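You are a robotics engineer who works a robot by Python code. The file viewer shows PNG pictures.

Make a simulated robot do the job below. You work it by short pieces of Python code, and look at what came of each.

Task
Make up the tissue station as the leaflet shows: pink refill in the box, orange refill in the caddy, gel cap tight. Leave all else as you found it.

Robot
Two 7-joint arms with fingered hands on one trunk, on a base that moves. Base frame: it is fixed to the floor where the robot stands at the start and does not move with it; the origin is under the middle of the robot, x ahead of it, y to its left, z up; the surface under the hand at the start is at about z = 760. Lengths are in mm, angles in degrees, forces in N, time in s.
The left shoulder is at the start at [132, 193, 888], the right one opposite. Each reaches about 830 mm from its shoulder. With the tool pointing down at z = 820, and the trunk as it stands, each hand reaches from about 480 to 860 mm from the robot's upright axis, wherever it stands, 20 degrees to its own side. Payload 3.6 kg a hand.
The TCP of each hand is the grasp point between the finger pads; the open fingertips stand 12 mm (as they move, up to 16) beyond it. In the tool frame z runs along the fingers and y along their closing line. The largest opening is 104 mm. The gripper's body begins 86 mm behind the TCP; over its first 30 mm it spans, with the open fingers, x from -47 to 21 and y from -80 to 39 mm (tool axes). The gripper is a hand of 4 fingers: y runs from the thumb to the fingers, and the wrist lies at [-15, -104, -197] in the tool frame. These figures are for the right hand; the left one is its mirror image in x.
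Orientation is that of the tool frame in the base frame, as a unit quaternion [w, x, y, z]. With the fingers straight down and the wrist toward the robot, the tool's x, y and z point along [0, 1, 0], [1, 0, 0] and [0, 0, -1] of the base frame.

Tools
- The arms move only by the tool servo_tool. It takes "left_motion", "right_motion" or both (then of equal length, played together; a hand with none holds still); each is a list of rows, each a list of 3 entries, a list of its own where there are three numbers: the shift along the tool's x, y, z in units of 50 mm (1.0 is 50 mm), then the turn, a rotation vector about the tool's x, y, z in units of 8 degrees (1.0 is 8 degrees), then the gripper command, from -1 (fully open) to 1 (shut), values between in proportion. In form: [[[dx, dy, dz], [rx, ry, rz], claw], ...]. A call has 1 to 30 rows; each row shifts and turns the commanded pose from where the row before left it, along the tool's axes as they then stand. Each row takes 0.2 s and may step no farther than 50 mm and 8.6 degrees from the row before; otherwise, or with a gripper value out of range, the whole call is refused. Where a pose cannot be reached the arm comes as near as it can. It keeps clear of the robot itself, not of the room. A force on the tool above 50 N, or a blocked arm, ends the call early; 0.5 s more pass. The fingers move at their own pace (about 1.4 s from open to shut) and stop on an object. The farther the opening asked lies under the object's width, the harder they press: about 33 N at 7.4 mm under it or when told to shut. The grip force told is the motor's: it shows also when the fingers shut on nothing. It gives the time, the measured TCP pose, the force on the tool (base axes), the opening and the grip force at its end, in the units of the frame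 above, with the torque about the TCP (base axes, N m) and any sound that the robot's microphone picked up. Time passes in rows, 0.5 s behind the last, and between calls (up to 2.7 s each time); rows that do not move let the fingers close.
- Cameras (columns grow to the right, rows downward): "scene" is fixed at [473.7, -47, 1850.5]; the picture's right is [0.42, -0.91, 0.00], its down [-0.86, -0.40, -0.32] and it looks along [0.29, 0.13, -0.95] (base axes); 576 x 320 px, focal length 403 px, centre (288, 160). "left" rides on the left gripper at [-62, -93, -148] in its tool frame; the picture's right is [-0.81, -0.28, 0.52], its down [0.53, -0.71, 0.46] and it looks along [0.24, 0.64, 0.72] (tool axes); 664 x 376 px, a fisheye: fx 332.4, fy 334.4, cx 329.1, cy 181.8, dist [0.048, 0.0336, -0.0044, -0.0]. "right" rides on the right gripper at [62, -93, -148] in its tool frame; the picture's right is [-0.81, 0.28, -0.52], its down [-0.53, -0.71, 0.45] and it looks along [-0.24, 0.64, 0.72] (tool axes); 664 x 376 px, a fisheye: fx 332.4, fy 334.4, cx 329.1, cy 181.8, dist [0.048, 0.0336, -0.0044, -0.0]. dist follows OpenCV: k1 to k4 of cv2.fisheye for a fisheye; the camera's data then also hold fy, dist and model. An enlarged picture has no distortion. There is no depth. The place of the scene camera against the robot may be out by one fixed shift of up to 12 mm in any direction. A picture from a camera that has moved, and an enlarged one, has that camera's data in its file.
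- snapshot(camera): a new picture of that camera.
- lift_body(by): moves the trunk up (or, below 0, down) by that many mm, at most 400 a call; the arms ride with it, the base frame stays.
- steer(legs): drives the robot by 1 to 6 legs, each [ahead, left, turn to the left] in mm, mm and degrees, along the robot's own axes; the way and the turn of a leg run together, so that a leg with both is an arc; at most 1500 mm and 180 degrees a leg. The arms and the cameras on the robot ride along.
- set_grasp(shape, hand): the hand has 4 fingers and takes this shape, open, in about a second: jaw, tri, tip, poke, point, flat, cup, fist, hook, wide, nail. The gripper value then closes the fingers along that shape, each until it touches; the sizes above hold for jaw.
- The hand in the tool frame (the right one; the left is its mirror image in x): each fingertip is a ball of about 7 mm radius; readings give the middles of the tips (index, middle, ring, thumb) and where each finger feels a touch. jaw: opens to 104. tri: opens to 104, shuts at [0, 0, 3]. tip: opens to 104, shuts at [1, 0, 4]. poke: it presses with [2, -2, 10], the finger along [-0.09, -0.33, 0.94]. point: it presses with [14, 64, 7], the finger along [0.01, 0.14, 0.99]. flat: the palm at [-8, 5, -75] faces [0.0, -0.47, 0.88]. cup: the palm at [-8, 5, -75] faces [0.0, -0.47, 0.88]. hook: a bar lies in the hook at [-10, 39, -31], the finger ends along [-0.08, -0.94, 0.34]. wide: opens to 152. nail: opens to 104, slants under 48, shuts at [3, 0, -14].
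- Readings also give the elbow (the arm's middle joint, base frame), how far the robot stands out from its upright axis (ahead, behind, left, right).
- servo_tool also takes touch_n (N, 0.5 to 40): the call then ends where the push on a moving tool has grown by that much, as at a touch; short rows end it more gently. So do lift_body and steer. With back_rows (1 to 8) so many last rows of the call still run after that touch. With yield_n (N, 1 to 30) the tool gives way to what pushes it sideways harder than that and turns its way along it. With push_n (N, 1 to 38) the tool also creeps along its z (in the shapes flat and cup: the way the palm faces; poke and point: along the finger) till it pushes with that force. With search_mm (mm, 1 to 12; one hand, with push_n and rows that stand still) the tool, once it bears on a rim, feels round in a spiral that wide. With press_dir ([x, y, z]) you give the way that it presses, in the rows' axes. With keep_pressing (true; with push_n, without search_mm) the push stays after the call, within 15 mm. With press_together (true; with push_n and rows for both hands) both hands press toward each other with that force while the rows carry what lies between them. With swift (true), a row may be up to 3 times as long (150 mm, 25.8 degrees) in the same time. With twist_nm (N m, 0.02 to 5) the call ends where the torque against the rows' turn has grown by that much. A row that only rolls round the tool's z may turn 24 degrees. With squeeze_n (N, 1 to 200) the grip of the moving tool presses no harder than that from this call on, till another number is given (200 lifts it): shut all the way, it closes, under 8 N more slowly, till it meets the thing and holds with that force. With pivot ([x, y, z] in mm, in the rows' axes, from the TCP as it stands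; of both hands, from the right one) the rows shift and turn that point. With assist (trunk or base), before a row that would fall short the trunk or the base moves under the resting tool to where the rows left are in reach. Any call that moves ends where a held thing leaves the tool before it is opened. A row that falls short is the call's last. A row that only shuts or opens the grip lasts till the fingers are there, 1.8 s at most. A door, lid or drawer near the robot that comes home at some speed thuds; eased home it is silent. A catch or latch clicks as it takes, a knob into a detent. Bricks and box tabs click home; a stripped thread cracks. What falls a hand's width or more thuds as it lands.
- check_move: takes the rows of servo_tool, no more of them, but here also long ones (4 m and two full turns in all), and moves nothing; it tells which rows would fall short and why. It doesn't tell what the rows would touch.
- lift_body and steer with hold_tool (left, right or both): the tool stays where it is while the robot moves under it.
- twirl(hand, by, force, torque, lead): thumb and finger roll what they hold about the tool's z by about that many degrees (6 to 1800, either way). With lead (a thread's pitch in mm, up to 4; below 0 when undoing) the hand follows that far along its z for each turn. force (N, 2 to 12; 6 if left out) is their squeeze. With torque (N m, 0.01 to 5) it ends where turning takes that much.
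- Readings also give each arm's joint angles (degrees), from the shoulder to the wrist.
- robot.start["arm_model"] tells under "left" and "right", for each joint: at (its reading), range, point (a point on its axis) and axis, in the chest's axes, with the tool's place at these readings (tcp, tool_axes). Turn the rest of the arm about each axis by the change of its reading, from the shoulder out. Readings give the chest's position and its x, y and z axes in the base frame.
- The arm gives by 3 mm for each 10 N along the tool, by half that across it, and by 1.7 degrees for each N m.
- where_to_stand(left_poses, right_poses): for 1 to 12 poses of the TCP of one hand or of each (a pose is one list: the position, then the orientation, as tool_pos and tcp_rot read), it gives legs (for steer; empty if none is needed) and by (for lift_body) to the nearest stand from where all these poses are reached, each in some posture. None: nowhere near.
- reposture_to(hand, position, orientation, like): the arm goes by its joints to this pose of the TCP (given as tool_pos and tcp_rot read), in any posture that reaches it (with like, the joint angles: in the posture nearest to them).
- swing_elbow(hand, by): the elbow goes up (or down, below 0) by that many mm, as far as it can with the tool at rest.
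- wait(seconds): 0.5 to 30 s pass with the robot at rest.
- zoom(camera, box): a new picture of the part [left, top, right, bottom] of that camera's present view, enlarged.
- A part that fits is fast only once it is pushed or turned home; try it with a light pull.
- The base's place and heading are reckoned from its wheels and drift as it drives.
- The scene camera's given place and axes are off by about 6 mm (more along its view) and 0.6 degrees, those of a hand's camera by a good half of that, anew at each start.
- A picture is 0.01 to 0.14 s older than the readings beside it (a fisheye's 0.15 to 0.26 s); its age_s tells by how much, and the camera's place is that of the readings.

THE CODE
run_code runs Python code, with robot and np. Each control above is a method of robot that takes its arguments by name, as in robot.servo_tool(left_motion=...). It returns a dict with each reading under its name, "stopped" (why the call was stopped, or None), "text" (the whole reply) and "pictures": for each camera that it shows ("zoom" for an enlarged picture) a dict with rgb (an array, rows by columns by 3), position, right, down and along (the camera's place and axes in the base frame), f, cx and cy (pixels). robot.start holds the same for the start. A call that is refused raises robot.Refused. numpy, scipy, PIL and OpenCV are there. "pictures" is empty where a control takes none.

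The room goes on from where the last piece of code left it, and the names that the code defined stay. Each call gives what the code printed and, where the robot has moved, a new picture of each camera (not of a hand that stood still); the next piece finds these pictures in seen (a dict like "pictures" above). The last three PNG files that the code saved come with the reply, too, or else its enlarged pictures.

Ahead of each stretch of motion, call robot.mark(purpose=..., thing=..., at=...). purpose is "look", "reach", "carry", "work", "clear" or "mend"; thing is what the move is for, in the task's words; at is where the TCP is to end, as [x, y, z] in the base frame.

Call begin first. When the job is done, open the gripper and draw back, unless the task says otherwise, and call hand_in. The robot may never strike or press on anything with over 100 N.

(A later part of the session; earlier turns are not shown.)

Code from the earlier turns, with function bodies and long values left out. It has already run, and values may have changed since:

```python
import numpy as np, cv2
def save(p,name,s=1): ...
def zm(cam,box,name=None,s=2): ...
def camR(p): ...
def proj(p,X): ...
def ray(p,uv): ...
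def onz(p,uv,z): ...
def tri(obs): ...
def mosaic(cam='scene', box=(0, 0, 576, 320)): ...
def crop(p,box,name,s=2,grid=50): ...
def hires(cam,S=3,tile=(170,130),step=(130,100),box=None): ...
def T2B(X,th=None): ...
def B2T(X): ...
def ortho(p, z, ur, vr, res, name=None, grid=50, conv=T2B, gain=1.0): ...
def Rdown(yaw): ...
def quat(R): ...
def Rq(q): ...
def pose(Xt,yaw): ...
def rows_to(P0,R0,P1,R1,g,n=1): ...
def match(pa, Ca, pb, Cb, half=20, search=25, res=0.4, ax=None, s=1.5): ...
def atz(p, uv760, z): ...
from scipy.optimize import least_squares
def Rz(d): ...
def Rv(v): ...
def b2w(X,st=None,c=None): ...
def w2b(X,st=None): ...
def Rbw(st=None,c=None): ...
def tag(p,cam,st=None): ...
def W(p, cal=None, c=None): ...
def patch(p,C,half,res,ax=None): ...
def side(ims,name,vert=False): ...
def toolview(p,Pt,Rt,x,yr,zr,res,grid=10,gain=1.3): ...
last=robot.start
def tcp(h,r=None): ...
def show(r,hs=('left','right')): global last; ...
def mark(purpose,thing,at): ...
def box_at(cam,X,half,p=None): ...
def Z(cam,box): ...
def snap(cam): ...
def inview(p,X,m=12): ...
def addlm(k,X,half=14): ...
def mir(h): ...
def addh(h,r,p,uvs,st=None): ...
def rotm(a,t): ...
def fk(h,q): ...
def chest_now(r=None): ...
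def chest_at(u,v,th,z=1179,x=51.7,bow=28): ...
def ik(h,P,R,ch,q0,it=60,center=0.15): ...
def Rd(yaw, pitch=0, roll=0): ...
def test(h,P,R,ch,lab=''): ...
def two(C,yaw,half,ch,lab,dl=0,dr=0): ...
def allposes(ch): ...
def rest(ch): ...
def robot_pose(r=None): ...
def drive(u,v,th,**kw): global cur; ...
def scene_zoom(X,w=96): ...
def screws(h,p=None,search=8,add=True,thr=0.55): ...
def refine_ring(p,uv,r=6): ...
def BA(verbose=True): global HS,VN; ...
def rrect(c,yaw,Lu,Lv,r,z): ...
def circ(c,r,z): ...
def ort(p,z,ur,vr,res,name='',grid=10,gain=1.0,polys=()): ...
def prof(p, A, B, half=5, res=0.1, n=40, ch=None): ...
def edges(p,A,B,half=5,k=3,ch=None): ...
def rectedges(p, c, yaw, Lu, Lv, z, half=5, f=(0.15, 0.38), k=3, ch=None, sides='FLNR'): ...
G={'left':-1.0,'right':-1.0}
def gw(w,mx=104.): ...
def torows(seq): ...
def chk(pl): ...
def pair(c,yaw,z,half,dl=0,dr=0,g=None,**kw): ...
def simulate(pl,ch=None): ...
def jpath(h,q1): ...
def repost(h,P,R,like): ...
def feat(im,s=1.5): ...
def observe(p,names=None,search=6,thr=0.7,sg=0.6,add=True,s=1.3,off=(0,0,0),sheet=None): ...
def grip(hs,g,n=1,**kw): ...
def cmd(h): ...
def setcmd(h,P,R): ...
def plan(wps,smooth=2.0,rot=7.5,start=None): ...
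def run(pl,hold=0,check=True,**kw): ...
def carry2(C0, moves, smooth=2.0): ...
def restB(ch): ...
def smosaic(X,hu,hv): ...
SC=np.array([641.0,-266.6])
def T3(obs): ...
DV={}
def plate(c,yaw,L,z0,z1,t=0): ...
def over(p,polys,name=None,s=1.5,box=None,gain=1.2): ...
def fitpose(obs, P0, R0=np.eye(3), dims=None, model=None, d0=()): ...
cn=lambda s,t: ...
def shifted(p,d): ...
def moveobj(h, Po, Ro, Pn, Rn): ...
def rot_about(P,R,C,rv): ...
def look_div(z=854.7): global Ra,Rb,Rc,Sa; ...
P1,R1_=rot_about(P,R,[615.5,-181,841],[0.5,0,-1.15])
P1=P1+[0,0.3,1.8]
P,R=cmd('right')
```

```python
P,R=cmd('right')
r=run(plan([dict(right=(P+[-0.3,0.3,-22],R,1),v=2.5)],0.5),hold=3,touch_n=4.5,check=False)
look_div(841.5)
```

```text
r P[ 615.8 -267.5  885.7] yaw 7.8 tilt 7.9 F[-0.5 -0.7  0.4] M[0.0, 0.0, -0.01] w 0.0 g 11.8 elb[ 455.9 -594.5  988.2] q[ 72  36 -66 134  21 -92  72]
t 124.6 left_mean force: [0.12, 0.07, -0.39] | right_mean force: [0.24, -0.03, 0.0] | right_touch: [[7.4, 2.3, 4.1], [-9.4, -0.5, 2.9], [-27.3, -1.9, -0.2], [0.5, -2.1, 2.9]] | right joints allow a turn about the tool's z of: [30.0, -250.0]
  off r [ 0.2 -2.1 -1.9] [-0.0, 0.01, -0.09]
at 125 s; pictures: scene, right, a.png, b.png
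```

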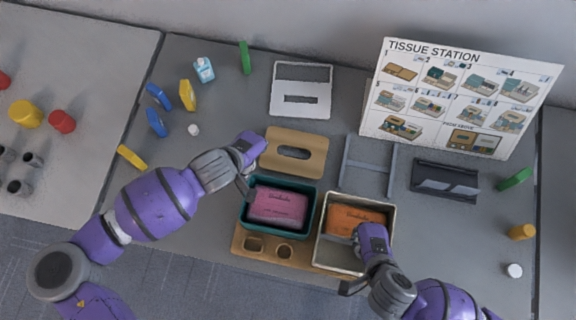

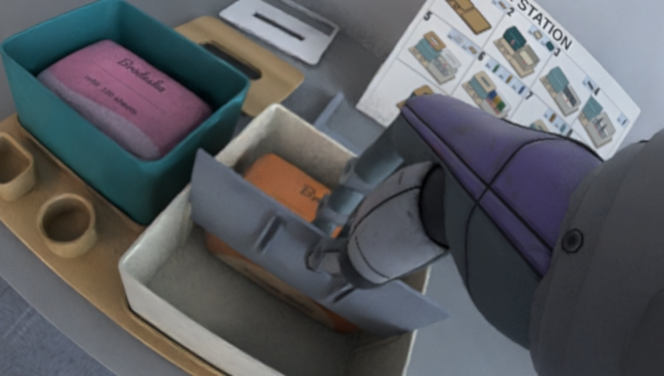

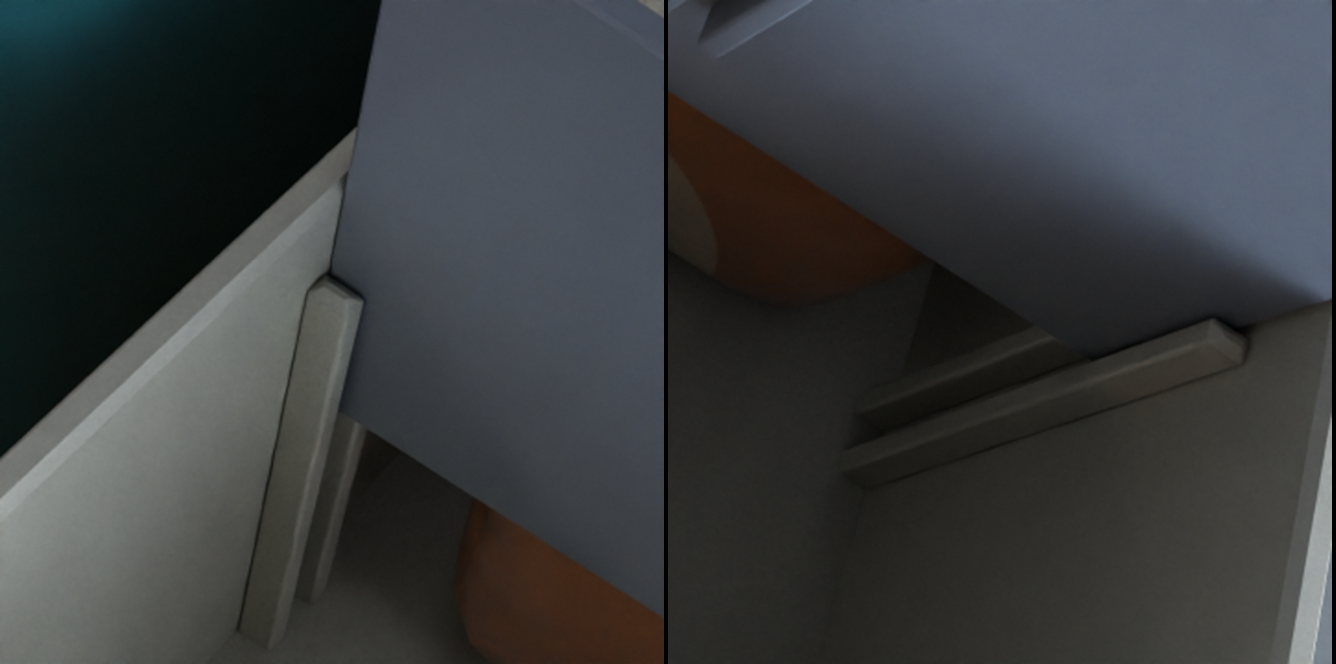

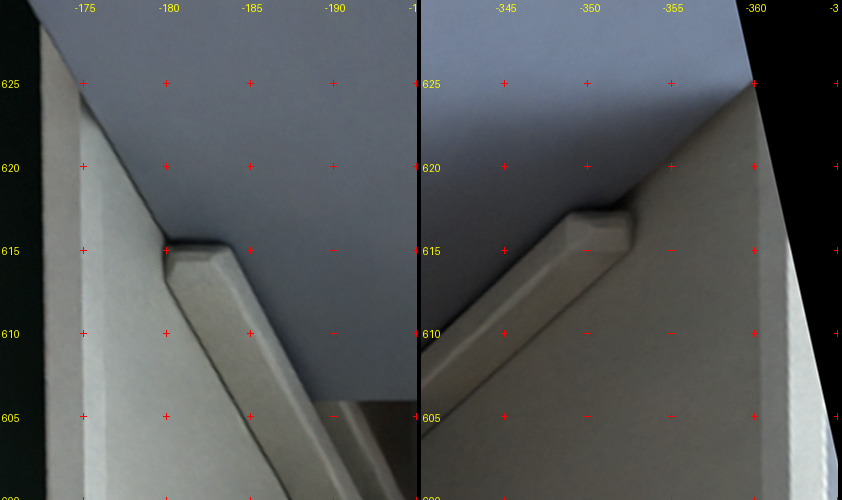

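```python
P,R=cmd('right')
r=run(plan([dict(right=(P+[0,0,-54],R,1),v=5)],0.5),hold=2,touch_n=6,check=False)
```

```text
STOPPED stopped in row 12 (right hand): the force on the tool changed by as much as was asked; the commanded pose now lies on the row's line, as far along as the tool got
r P[ 615.9 -267.2  839.3] yaw 7.8 tilt 7.9 F[-0.6 -1.   2.2] M[-0.01, 0.01, 0.03] w 0.0 g 11.9 elb[ 439.7 -596.7  974.3] q[ 68  36 -69 130  15 -85  72]
t 127.6 right_touch: [[7.6, 3.0, 4.1], [-9.5, -0.5, 3.0], [-27.1, -2.2, 0.3], [-0.1, -2.6, 2.6]] | right joints allow a turn about the tool's z of: [40.0, -250.0] | stopped in row 12 (right hand): the force on the tool changed by as much as was asked; the commanded pose now lies on the row's line, as far along as the tool got
  off r [ 0.4 -1.7  5.7] [-0.0, 0.01, -0.09]
at 128 s; pictures: scene, right
```

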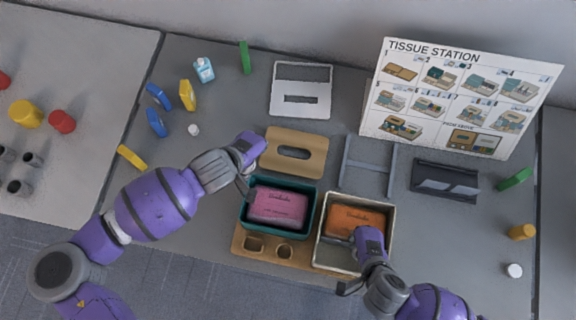

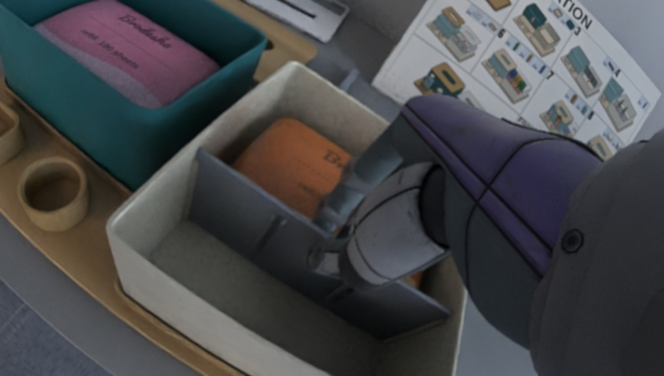

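```python
P,R=cmd('right')
mark('clear','long divider',P+[0,0,60])
r=run(plan([dict(right=(None,None,gw(16)),n=3),dict(right=(P+[0,0,55],Rd(4,0,0),gw(24)),v=18)],1.0))
S1=(DV['s1TL']+DV['s1TR'])/2+[1.4,0,0];S2=(DV['s2TL']+DV['s2TR'])/2+[1.4,0,0];print(S1,S2)
mark('reach','first short divider',[S1[0],S1[1],870])
r=run(plan([dict(right=([700,-345,905],Rd(1),gw(30))),dict(right=([S1[0],S1[1],870],Rd(1.0),gw(30)),v=36)]))
r=robot.set_grasp(shape='tri',hand='right');show(r,['right']);print(r['right_fingertips']);G['right']=-1
M3=smosaic([600,-266,840],70,100)
rectedges(M3,SC,0.76,184.3,178.3,854.7,4,sides='LNR')
ort(M3,841.5,(540,640),(-365,-170),0.13,'a.png',10,1.3)
```

```text
8 rows: every row is in reach
r P[ 615.2 -266.9  895.4] yaw 4.2 tilt 0.2 F[0.9 0.4 0.3] M[0.01, -0.0, 0.0] w 21.8 g 0.1 elb[ 481.2 -556.8  988.3] q[  76   28  -66  131   23 -106   71]
t 130.5 right joints allow a turn about the tool's z of: [80.0, -250.0]
  off r [-0.8  0.3  1.1] [0.17, 0.15, 0.17]
[ 822.9 -453.4  842. ] [ 826.7 -533.3  841.3]
10 rows: every row is in reach
r P[ 824.4 -452.8  868.4] yaw 1.0 tilt 0.5 F[-0.7  0.2  1. ] M[-0.01, 0.03, 0.01] w 28.2 g 0.0 elb[ 473.8 -622.6 1040.5] q[ 82  41 -55  88  42 -68  39]
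t 132.9 right joints allow a turn about the tool's z of: [110.0, -80.0]
  off r [ 1.5  0.6 -1.6] [0.04, 0.48, -0.02]
r P[ 824.2 -452.9  868.3] yaw 1.0 tilt 0.3 F[-0.5  0.1  0.5] M[0.03, 0.0, -0.04] w 97.9 g 0.1 elb[ 473.8 -622.6 1040.5] q[ 82  41 -55  88  41 -68  39]
t 133.8 
[[7.4, 56.4, 4.1], [-9.1, 57.8, 3.6], [-25.2, -8.2, -51.4], [-0.1, -58.6, 2.2]]
  L ccw end [(-2.3, 192), (-1.4, -89), (0.7, -88)] cw end [(-2.5, 16), (-1.5, -5), (0.6, -10)]
  N ccw end [(-2.2, 98), (0.4, -10), (1.2, 2)] cw end [(-3.5, -4), (-2.3, 83), (0.3, -10)]
  R ccw end [(-2.8, 71), (-1.3, 19), (-0.5, -95)] cw end [(-2.9, 73), (-1.4, 40), (-0.6, -103)]
at 134 s; pictures: scene, right, a.png
```

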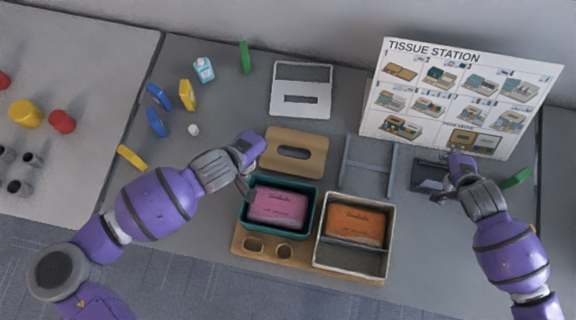

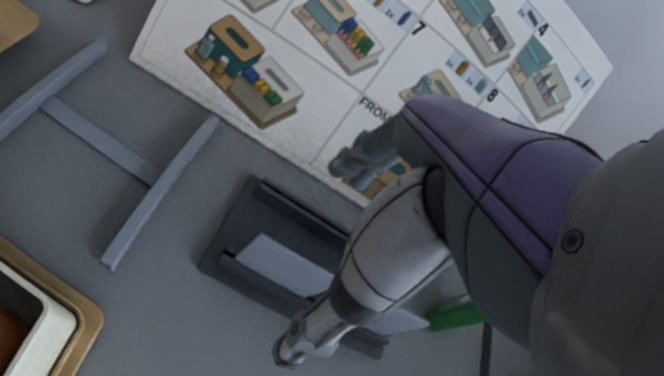

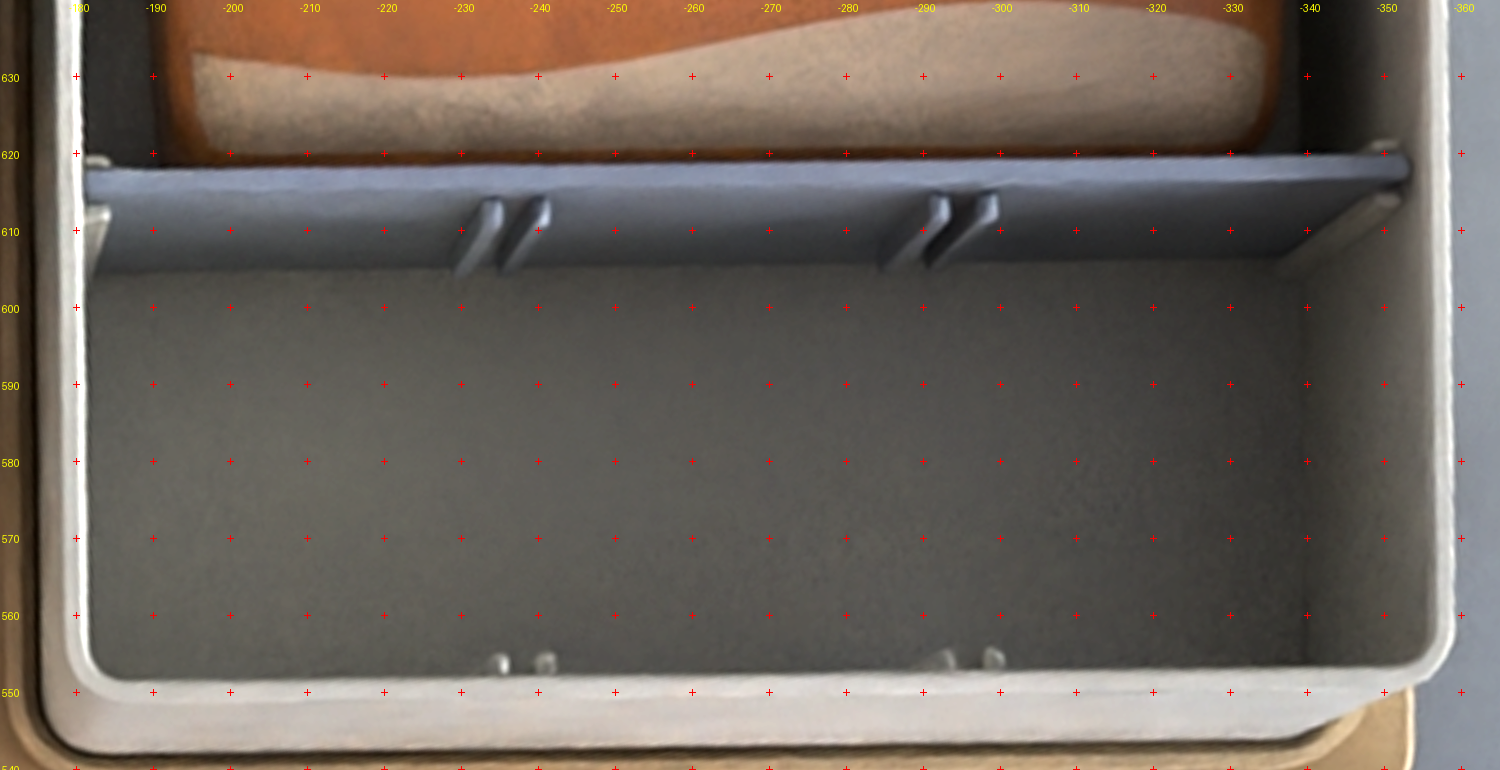

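```python
SC=np.array([640.7,-266.0])
mark('reach','first short divider',[S1[0],S1[1],834])
r=run(plan([dict(right=([S1[0]-0.8,S1[1],852],Rd(1.0),gw(34)),n=4),dict(right=([S1[0]-0.8,S1[1],833.5],Rd(1.0),gw(22)),v=9)],1.0))
r=grip('right',1.0,squeeze_n=18)
```

```text
8 rows: every row is in reach
r P[ 823.4 -453.7  832.5] yaw 1.0 tilt 0.3 F[-1.  -0.6 -0.2] M[0.02, -0.01, 0.0] w 22.1 g 0.2 elb[ 470.7 -617.3 1027.2] q[ 79  40 -56  85  39 -64  39]
t 136.4 right joints allow a turn about the tool's z of: [100.0, -80.0]
  off r [ 1.3 -0.4 -1. ] [0.03, 0.32, -0.02]
r P[ 823.5 -453.7  832.5] yaw 1.0 tilt 0.3 F[-0.1 -0.2 -0.3] M[-0.0, -0.06, -0.02] w 0.0 g 18.2 elb[ 470.7 -617.3 1027.2] q[ 79  40 -56  85  39 -64  39]
t 137.7 left_mean force: [-0.21, 0.17, -0.35] | right_mean force: [0.32, 0.01, 0.28] | right_touch: [[9.0, 1.1, 3.8], [-9.4, 1.0, 3.8], -, [-0.1, -2.0, 2.8]] | right joints allow a turn about the tool's z of: [100.0, -80.0]
  tips [[9.2, 5.0, 3.8], [-9.3, 6.3, 3.4], [-25.0, -7.0, -57.2], [0.4, -8.0, 2.9]]
at 138 s; pictures: scene, right
```

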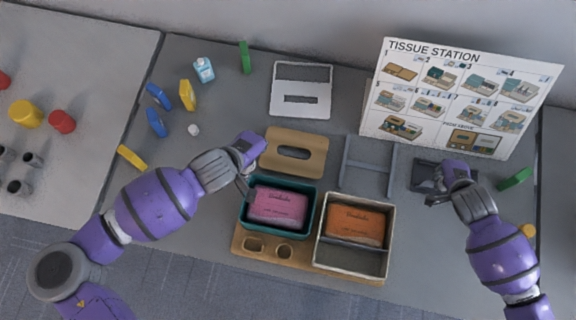

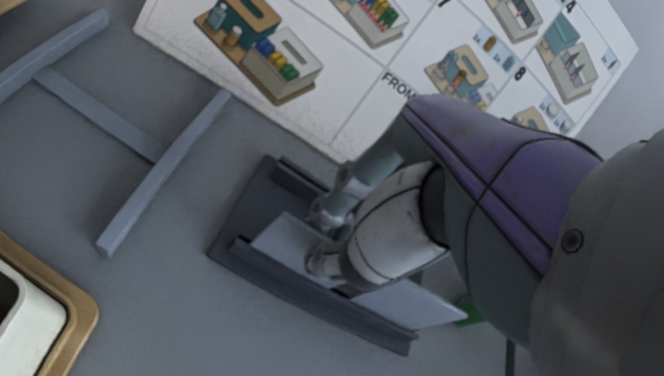

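```python
P,R=cmd('right')
mark('carry','first short divider',[583.3,-237.5,923])
pl=plan([dict(right=(P+[0,0,24],None,1),v=9),dict(right=(P+[-15,10,103],Rd(8),1),v=28),dict(right=([595,-248,936],Rd(88),1),v=38),dict(right=([583.3,-237.5,923],Rd(90.95),1),v=12)]);simulate(pl)
r=run(pl,hold=3)
Ra=Z('right',[220,185,400,335]);Sa=scene_zoom([583,-237,890]);screws('right',Sa)
crop(Ra,(0,0,664,664),'a.png',2,20);crop(Sa,(0,0,576,320),'b.png',2.2,20)
```

```text
right least margin 25 lowest elbow 1028 end [ 89.  38. -66. 119.  83. -69. -17.]
20 rows: every row is in reach
r P[ 582.4 -237.1  924.9] yaw 90.5 tilt 0.7 F[-0.4 -0.5 -0.6] M[0.01, -0.0, -0.01] w 0.0 g 17.5 elb[ 493.5 -597.  1037.4] q[ 84  36 -61 119  81 -74 -18]
t 142.4 left_mean force: [-0.01, -0.31, 0.1] | right_mean force: [-0.37, 0.01, -0.21] | right_touch: [[9.4, 1.9, 4.5], [-8.4, -0.3, 3.8], -, [1.3, -2.2, 2.6]] | right joints allow a turn about the tool's z of: [160.0, -170.0]
  off r [-0.9  0.4  1.9] [0.18, 0.67, -0.41]
screws right [-0.   1.2]0.91 [-0.   1.2]0.92 [-0.   1.2]0.92 [-0.   1.3]0.91
at 142 s; pictures: scene, right, a.png, b.png
```

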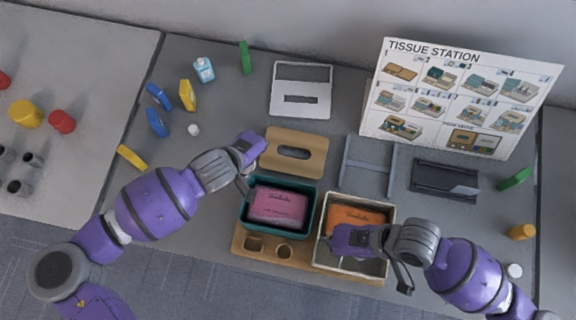

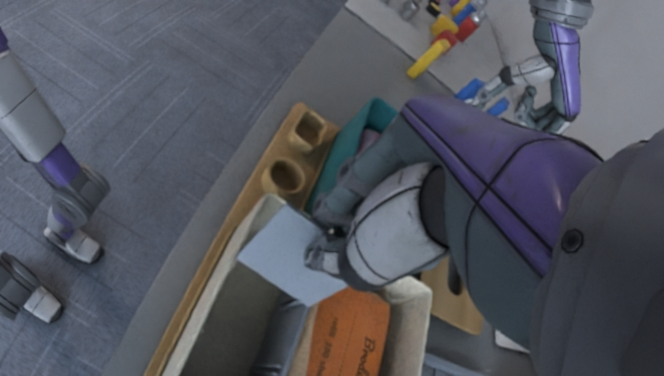

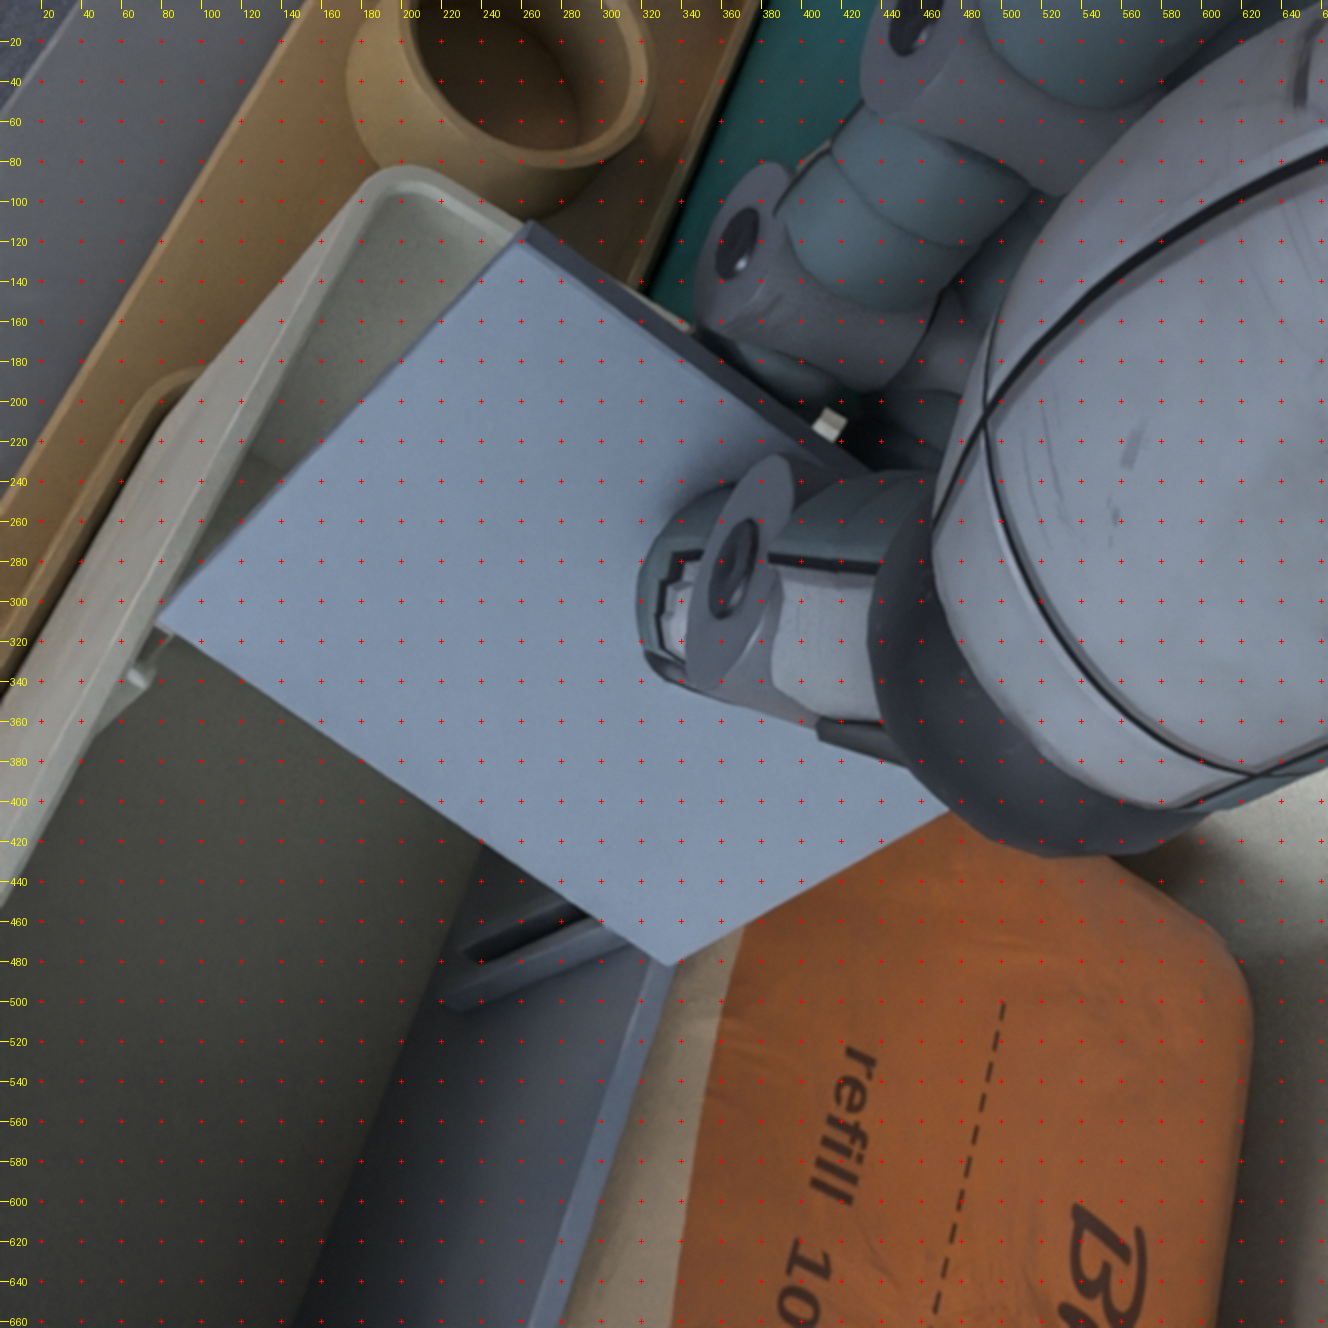

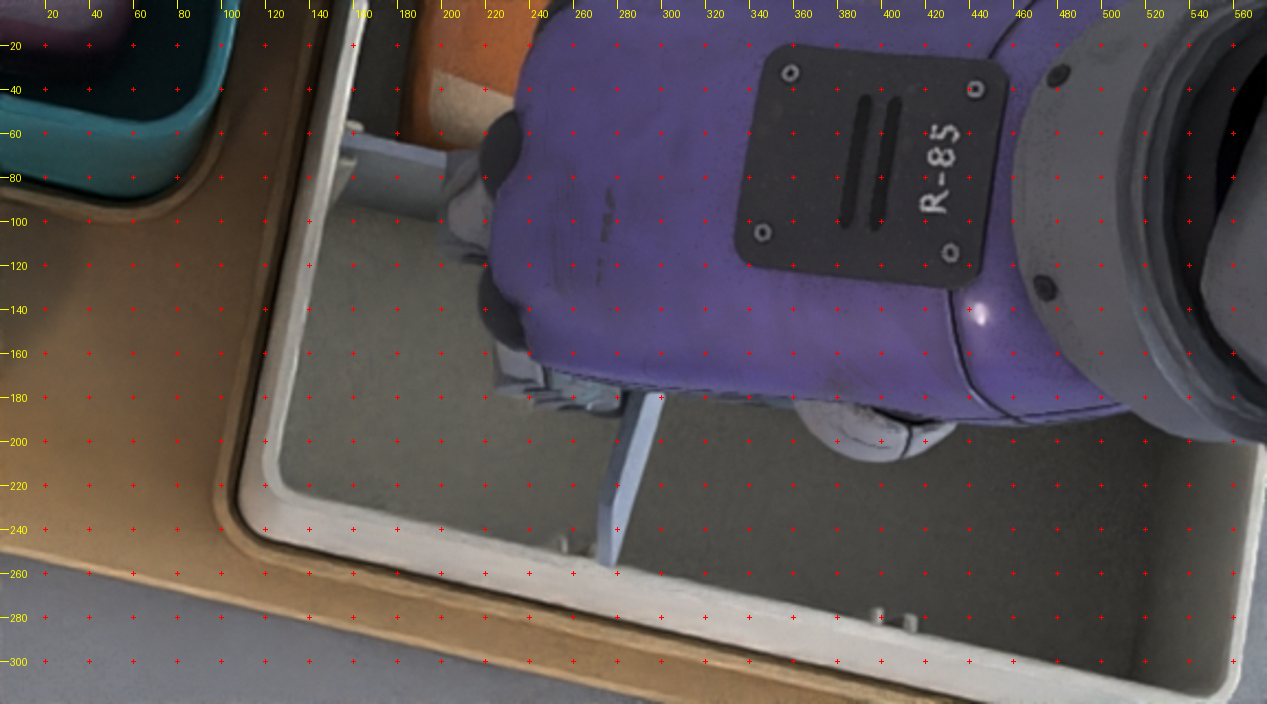

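```python
def cn2(s,t,f=-1): return lambda d:np.array([f*1.45,s*d[0]/2,t*d[1]])
def fitplate(obs,lines,P0,R0,d0):
    # lines: (pic, uv, model point a, model point b): the pick lies on that edge
    def f(x):
        R=Rv(x[3:6])@R0;out=[]
        for p,uv,m in obs:
            q=W(p);out+=list(np.cross(x[:3]+R@m(x[6:])-q['position'],ray(q,uv)))
        for p,uv,a,b in lines:
            q=W(p);A=x[:3]+R@a(x[6:]);n=np.cross(R@(b(x[6:])-a(x[6:])),ray(q,uv));out.append((A-q['position'])@n/np.linalg.norm(n))
        return np.array(out+[(x[6+i]-d0[i][0])/d0[i][1]*0.3 for i in range(len(d0))])
    r=least_squares(f,np.concatenate([P0,np.zeros(3),[d[0] for d in d0]]));R=Rv(r.x[3:6])@R0;n=3*len(obs)
    print('pos',r.x[:3],'rotvec',np.round(r.x[3:6],2).tolist(),'dims',r.x[6:],'res',np.linalg.norm(r.fun[:n].reshape(-1,3),axis=1),r.fun[n:n+len(lines)])
    print('bottom corners',r.x[:3]+R@[0,r.x[6]/2,0],r.x[:3]+R@[0,-r.x[6]/2,0]);return r.x[:3],R,r.x[6:]
Pd,Rdv,dm=fitplate([(Ra,(259,121),cn2(1,1)),(Ra,(79.5,312),cn2(1,0)),(Ra,(333,482),cn2(-1,0)),(Sa,(282,228),cn2(1,1)),(Sa,(278,256.5),cn2(1,0))],
  [(Ra,(473,405),cn2(-1,0),cn2(-1,1)),(Ra,(423,233),cn2(1,1),cn2(-1,1)),(Sa,(301,178),cn2(1,1),cn2(-1,1))],[583,-237,860],Rz(90),[(61.7,.5),(72.5,.5)])
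rectedges(Ra,SC,0.76,184.3,178.3,854.7,4,sides='N',f=(0.1,0.4))
side([ort(Ra,841.5,(545,630),(-260,-220),0.09,'',5,1.2),ort(Sa,841.5,(545,630),(-260,-220),0.09,'',5,1.2)],'a.png')
```

```text
pos [ 580.1 -244.4  861.9] rotvec [-6.53, 1.21, -5.26] dims [60.7 73.6] res [1.1 0.6 0.2 1.5 0.6] [-0.4 -0.8  1.1]
bottom corners [ 549.9 -241.6  862.3] [ 610.4 -247.2  861.4]
  N ccw end [] cw end [(-1.3, 48), (0.6, 32), (1.1, -19)]
at 142 s; pictures: a.png
```

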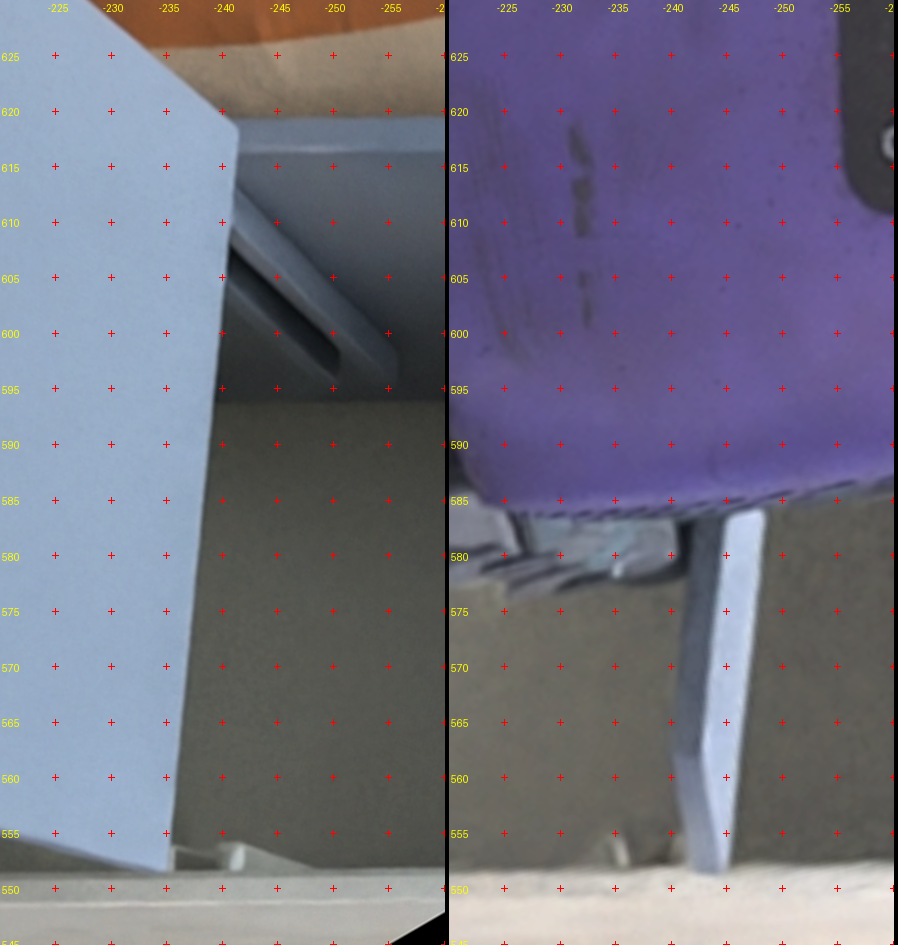

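```python
def o2uv(p,u,v,z): return proj(W(p),np.array([u,v,z],float))
Pd,Rdv,dm=fitplate([(Ra,(259,121),cn2(1,1)),(Ra,(79.5,312),cn2(1,0)),(Ra,(333,482),cn2(-1,0)),(Sa,o2uv(Sa,562,-242.7,841.5),cn2(1,1)),(Sa,o2uv(Sa,551.5,-245.0,841.5),cn2(1,0))],
  [(Ra,(473,405),cn2(-1,0),cn2(-1,1)),(Ra,(423,233),cn2(1,1),cn2(-1,1)),(Sa,o2uv(Sa,583,-244.7,841.5),cn2(1,1),cn2(-1,1)),(Sa,o2uv(Sa,584,-248.6,841.5),cn2(1,0),cn2(-1,0))],[583,-237,860],Rz(90),[(61.7,.5),(72.5,.5)])
print(last['right_fingertips'])
```

```text
pos [ 580.3 -244.5  861. ] rotvec [-7.99, 1.24, -4.94] dims [61.3 72.7] res [0.8 0.2 0.3 0.7 0.4] [ 0.1 -0.6  0.1  0.4]
bottom corners [ 549.8 -241.9  861.5] [ 610.8 -247.2  860.5]
[[8.0, 6.6, 4.6], [-10.3, 3.8, 4.5], [-26.6, -3.9, -64.2], [1.4, -6.9, 2.5]]
at 142 s; pictures: none, as the robot has not moved
```

```python
P1,R1_=moveobj('right',Pd,Rdv,[583.4,-237.5,858],Rz(90.95))
r=run(plan([dict(right=(P1,R1_,1),rot=3.5)],1.0),hold=3)
def look_short(v0,z=841.5):
    global Ra,Sa
    Ra=Z('right',[220,185,400,335]);Sa=scene_zoom([583,v0,890])
    crop(Ra,(0,60,560,540),'a.png',2,20)
    side([ort(p,z,(545,630),(v0-20,v0+20),0.09,'',5,1.2) for p in (Ra,Sa)],'b.png')
look_short(-238)
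```

```text
4 rows: every row is in reach
r P[ 585.6 -237.8  922. ] yaw 96.6 tilt 7.8 F[ 0.2 -0.1 -0.5] M[-0.04, -0.02, 0.02] w 0.0 g 17.8 elb[ 475.9 -606.3 1026.7] q[ 80  38 -57 117  88 -68 -31]
t 143.9 left_mean force: [-0.06, 0.24, -0.18] | right_mean force: [-0.09, 0.0, -0.31] | right_touch: [[8.3, 1.6, 3.6], [-7.1, -0.2, 3.7], -, [-0.2, -1.8, 3.7]] | right joints allow a turn about the tool's z of: [100.0, -170.0]
  off r [0.7 1.2 1.6] [-0.25, 0.46, -0.33]
at 144 s; pictures: scene, right, a.png, b.png
```

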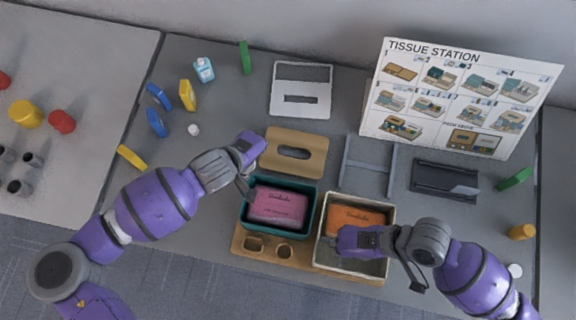

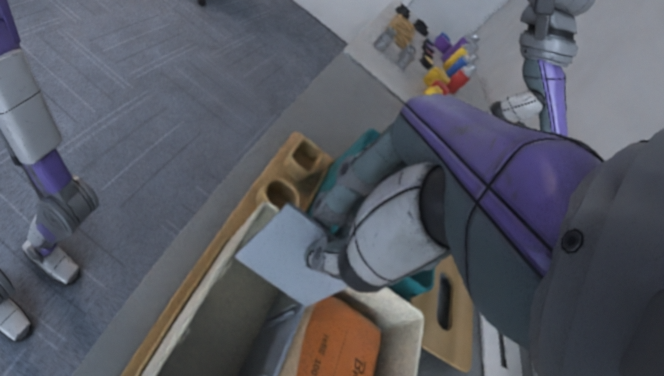

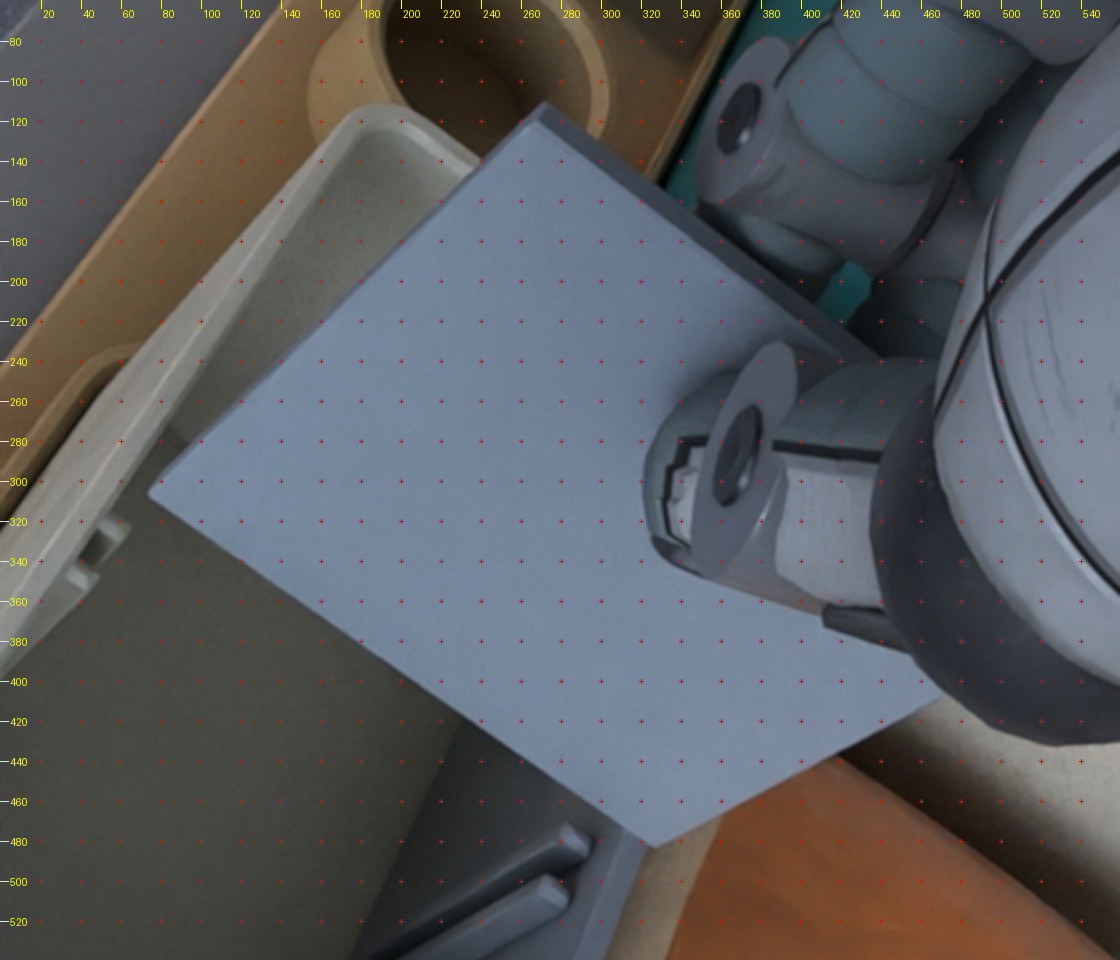

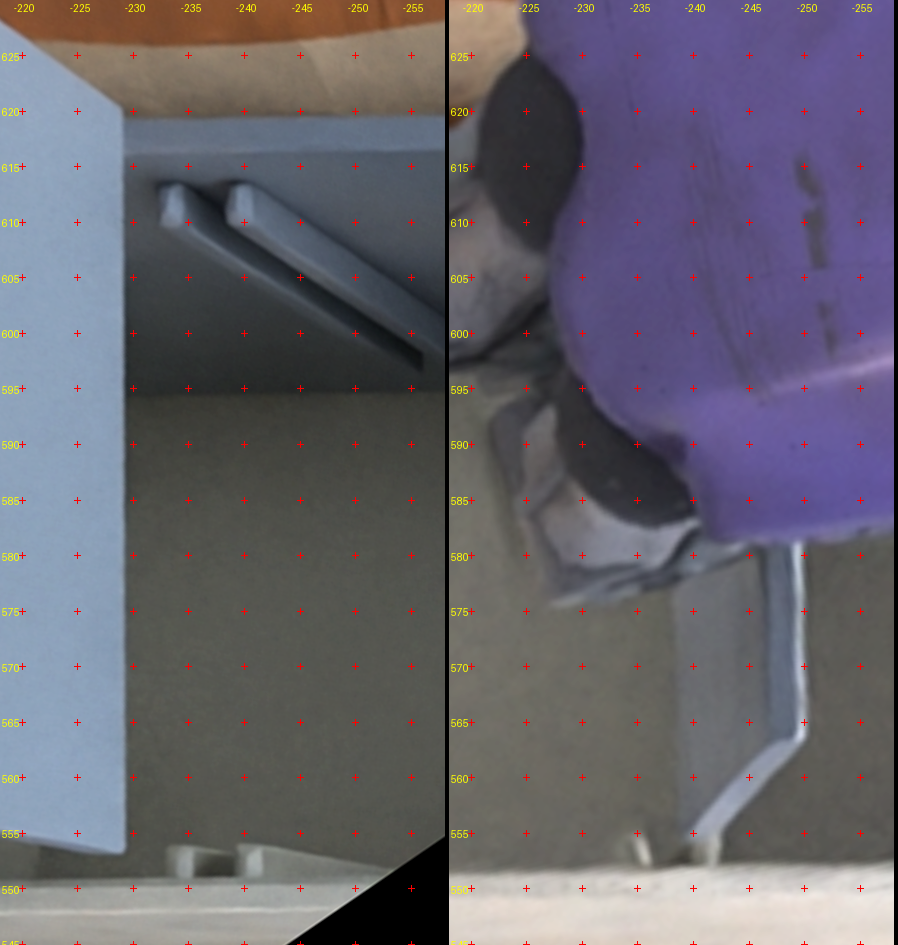

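```python
P,R=cmd('right')
P1,R1_=rot_about(P,R,[552.5,-238,860],[0,0,0.9]);P1=P1+[0.3,0.2,0]
r=run(plan([dict(right=(P1-[0,0,4],R1_,1),v=3),dict(right=(P1-[0,0,34],R1_,1),v=3)],0.5),hold=3,touch_n=3,check=False)
look_short(-238)
```

```text
STOPPED stopped in row 5 (right hand): the force on the tool changed by as much as was asked; the commanded pose now lies on the row's line, as far along as the tool got
r P[ 584.4 -237.8  912.3] yaw 97.4 tilt 7.9 F[ 0.2 -0.4 -1.2] M[0.01, -0.01, 0.0] w 0.0 g 18.4 elb[ 476.3 -609.6 1018.9] q[ 79  38 -58 116  87 -68 -33]
t 145.5 right_touch: [[8.9, 1.4, 3.2], [-8.2, 0.0, 4.2], -, [-0.5, -2.0, 3.2]] | right joints allow a turn about the tool's z of: [100.0, -170.0] | stopped in row 5 (right hand): the force on the tool changed by as much as was asked; the commanded pose now lies on the row's line, as far along as the tool got
  off r [-0.8  0.5 25.9] [-0.15, 0.29, -0.43]
at 146 s; pictures: scene, right, a.png, b.png
```

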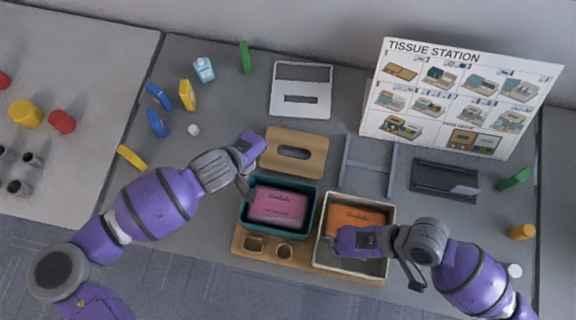

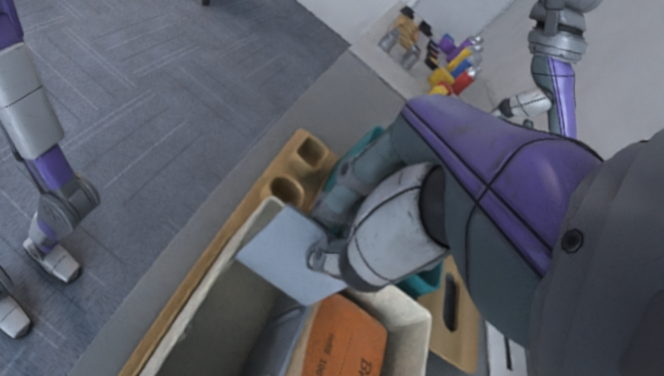

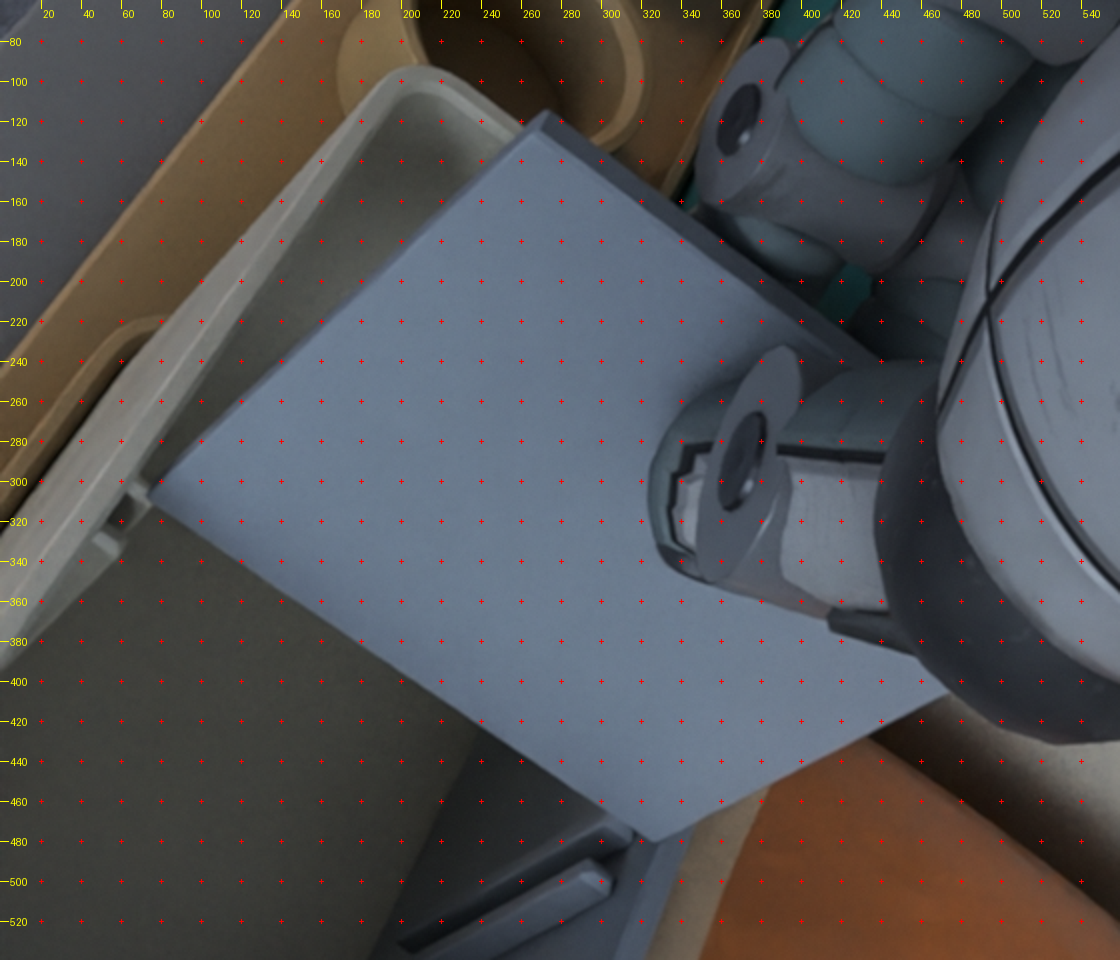

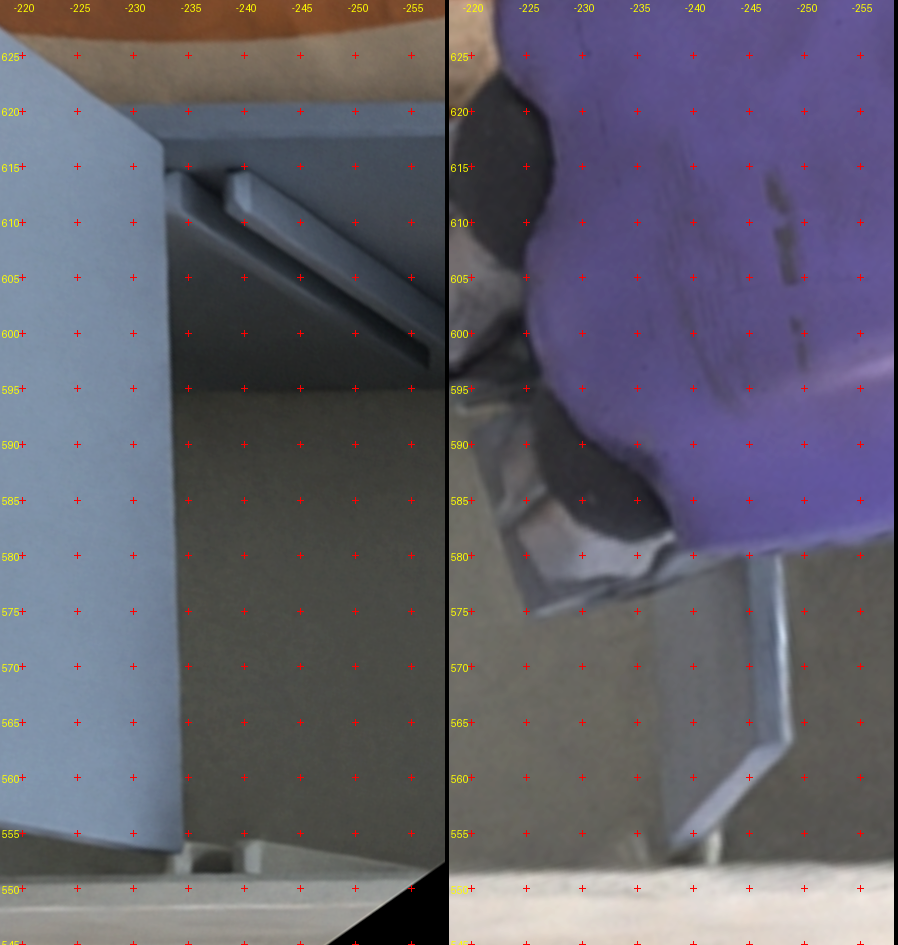

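```python
P,R=cmd('right')
r=run(plan([dict(right=(P+[0.3,-0.2,-26],R,1),v=3)],0.5),hold=3,touch_n=4.5,check=False)
look_short(-238)
```

```text
r P[ 584.8 -237.9  888.1] yaw 97.7 tilt 7.9 F[-0.7  0.4  0.1] M[0.0, 0.0, -0.06] w 0.0 g 18.1 elb[ 466.  -607.4 1011.9] q[ 76  38 -59 114  86 -66 -37]
t 148.2 left_mean force: [-0.29, 0.16, -0.22] | right_mean force: [-0.69, 0.08, 0.22] | right_touch: [[8.4, 2.4, 4.0], [-8.2, 0.0, 3.8], -, [0.5, -1.7, 2.8]] | right joints allow a turn about the tool's z of: [110.0, -170.0]
  off r [0.1 0.  1.8] [-0.0, 0.09, 0.35]
at 148 s; pictures: scene, right, a.png, b.png
```

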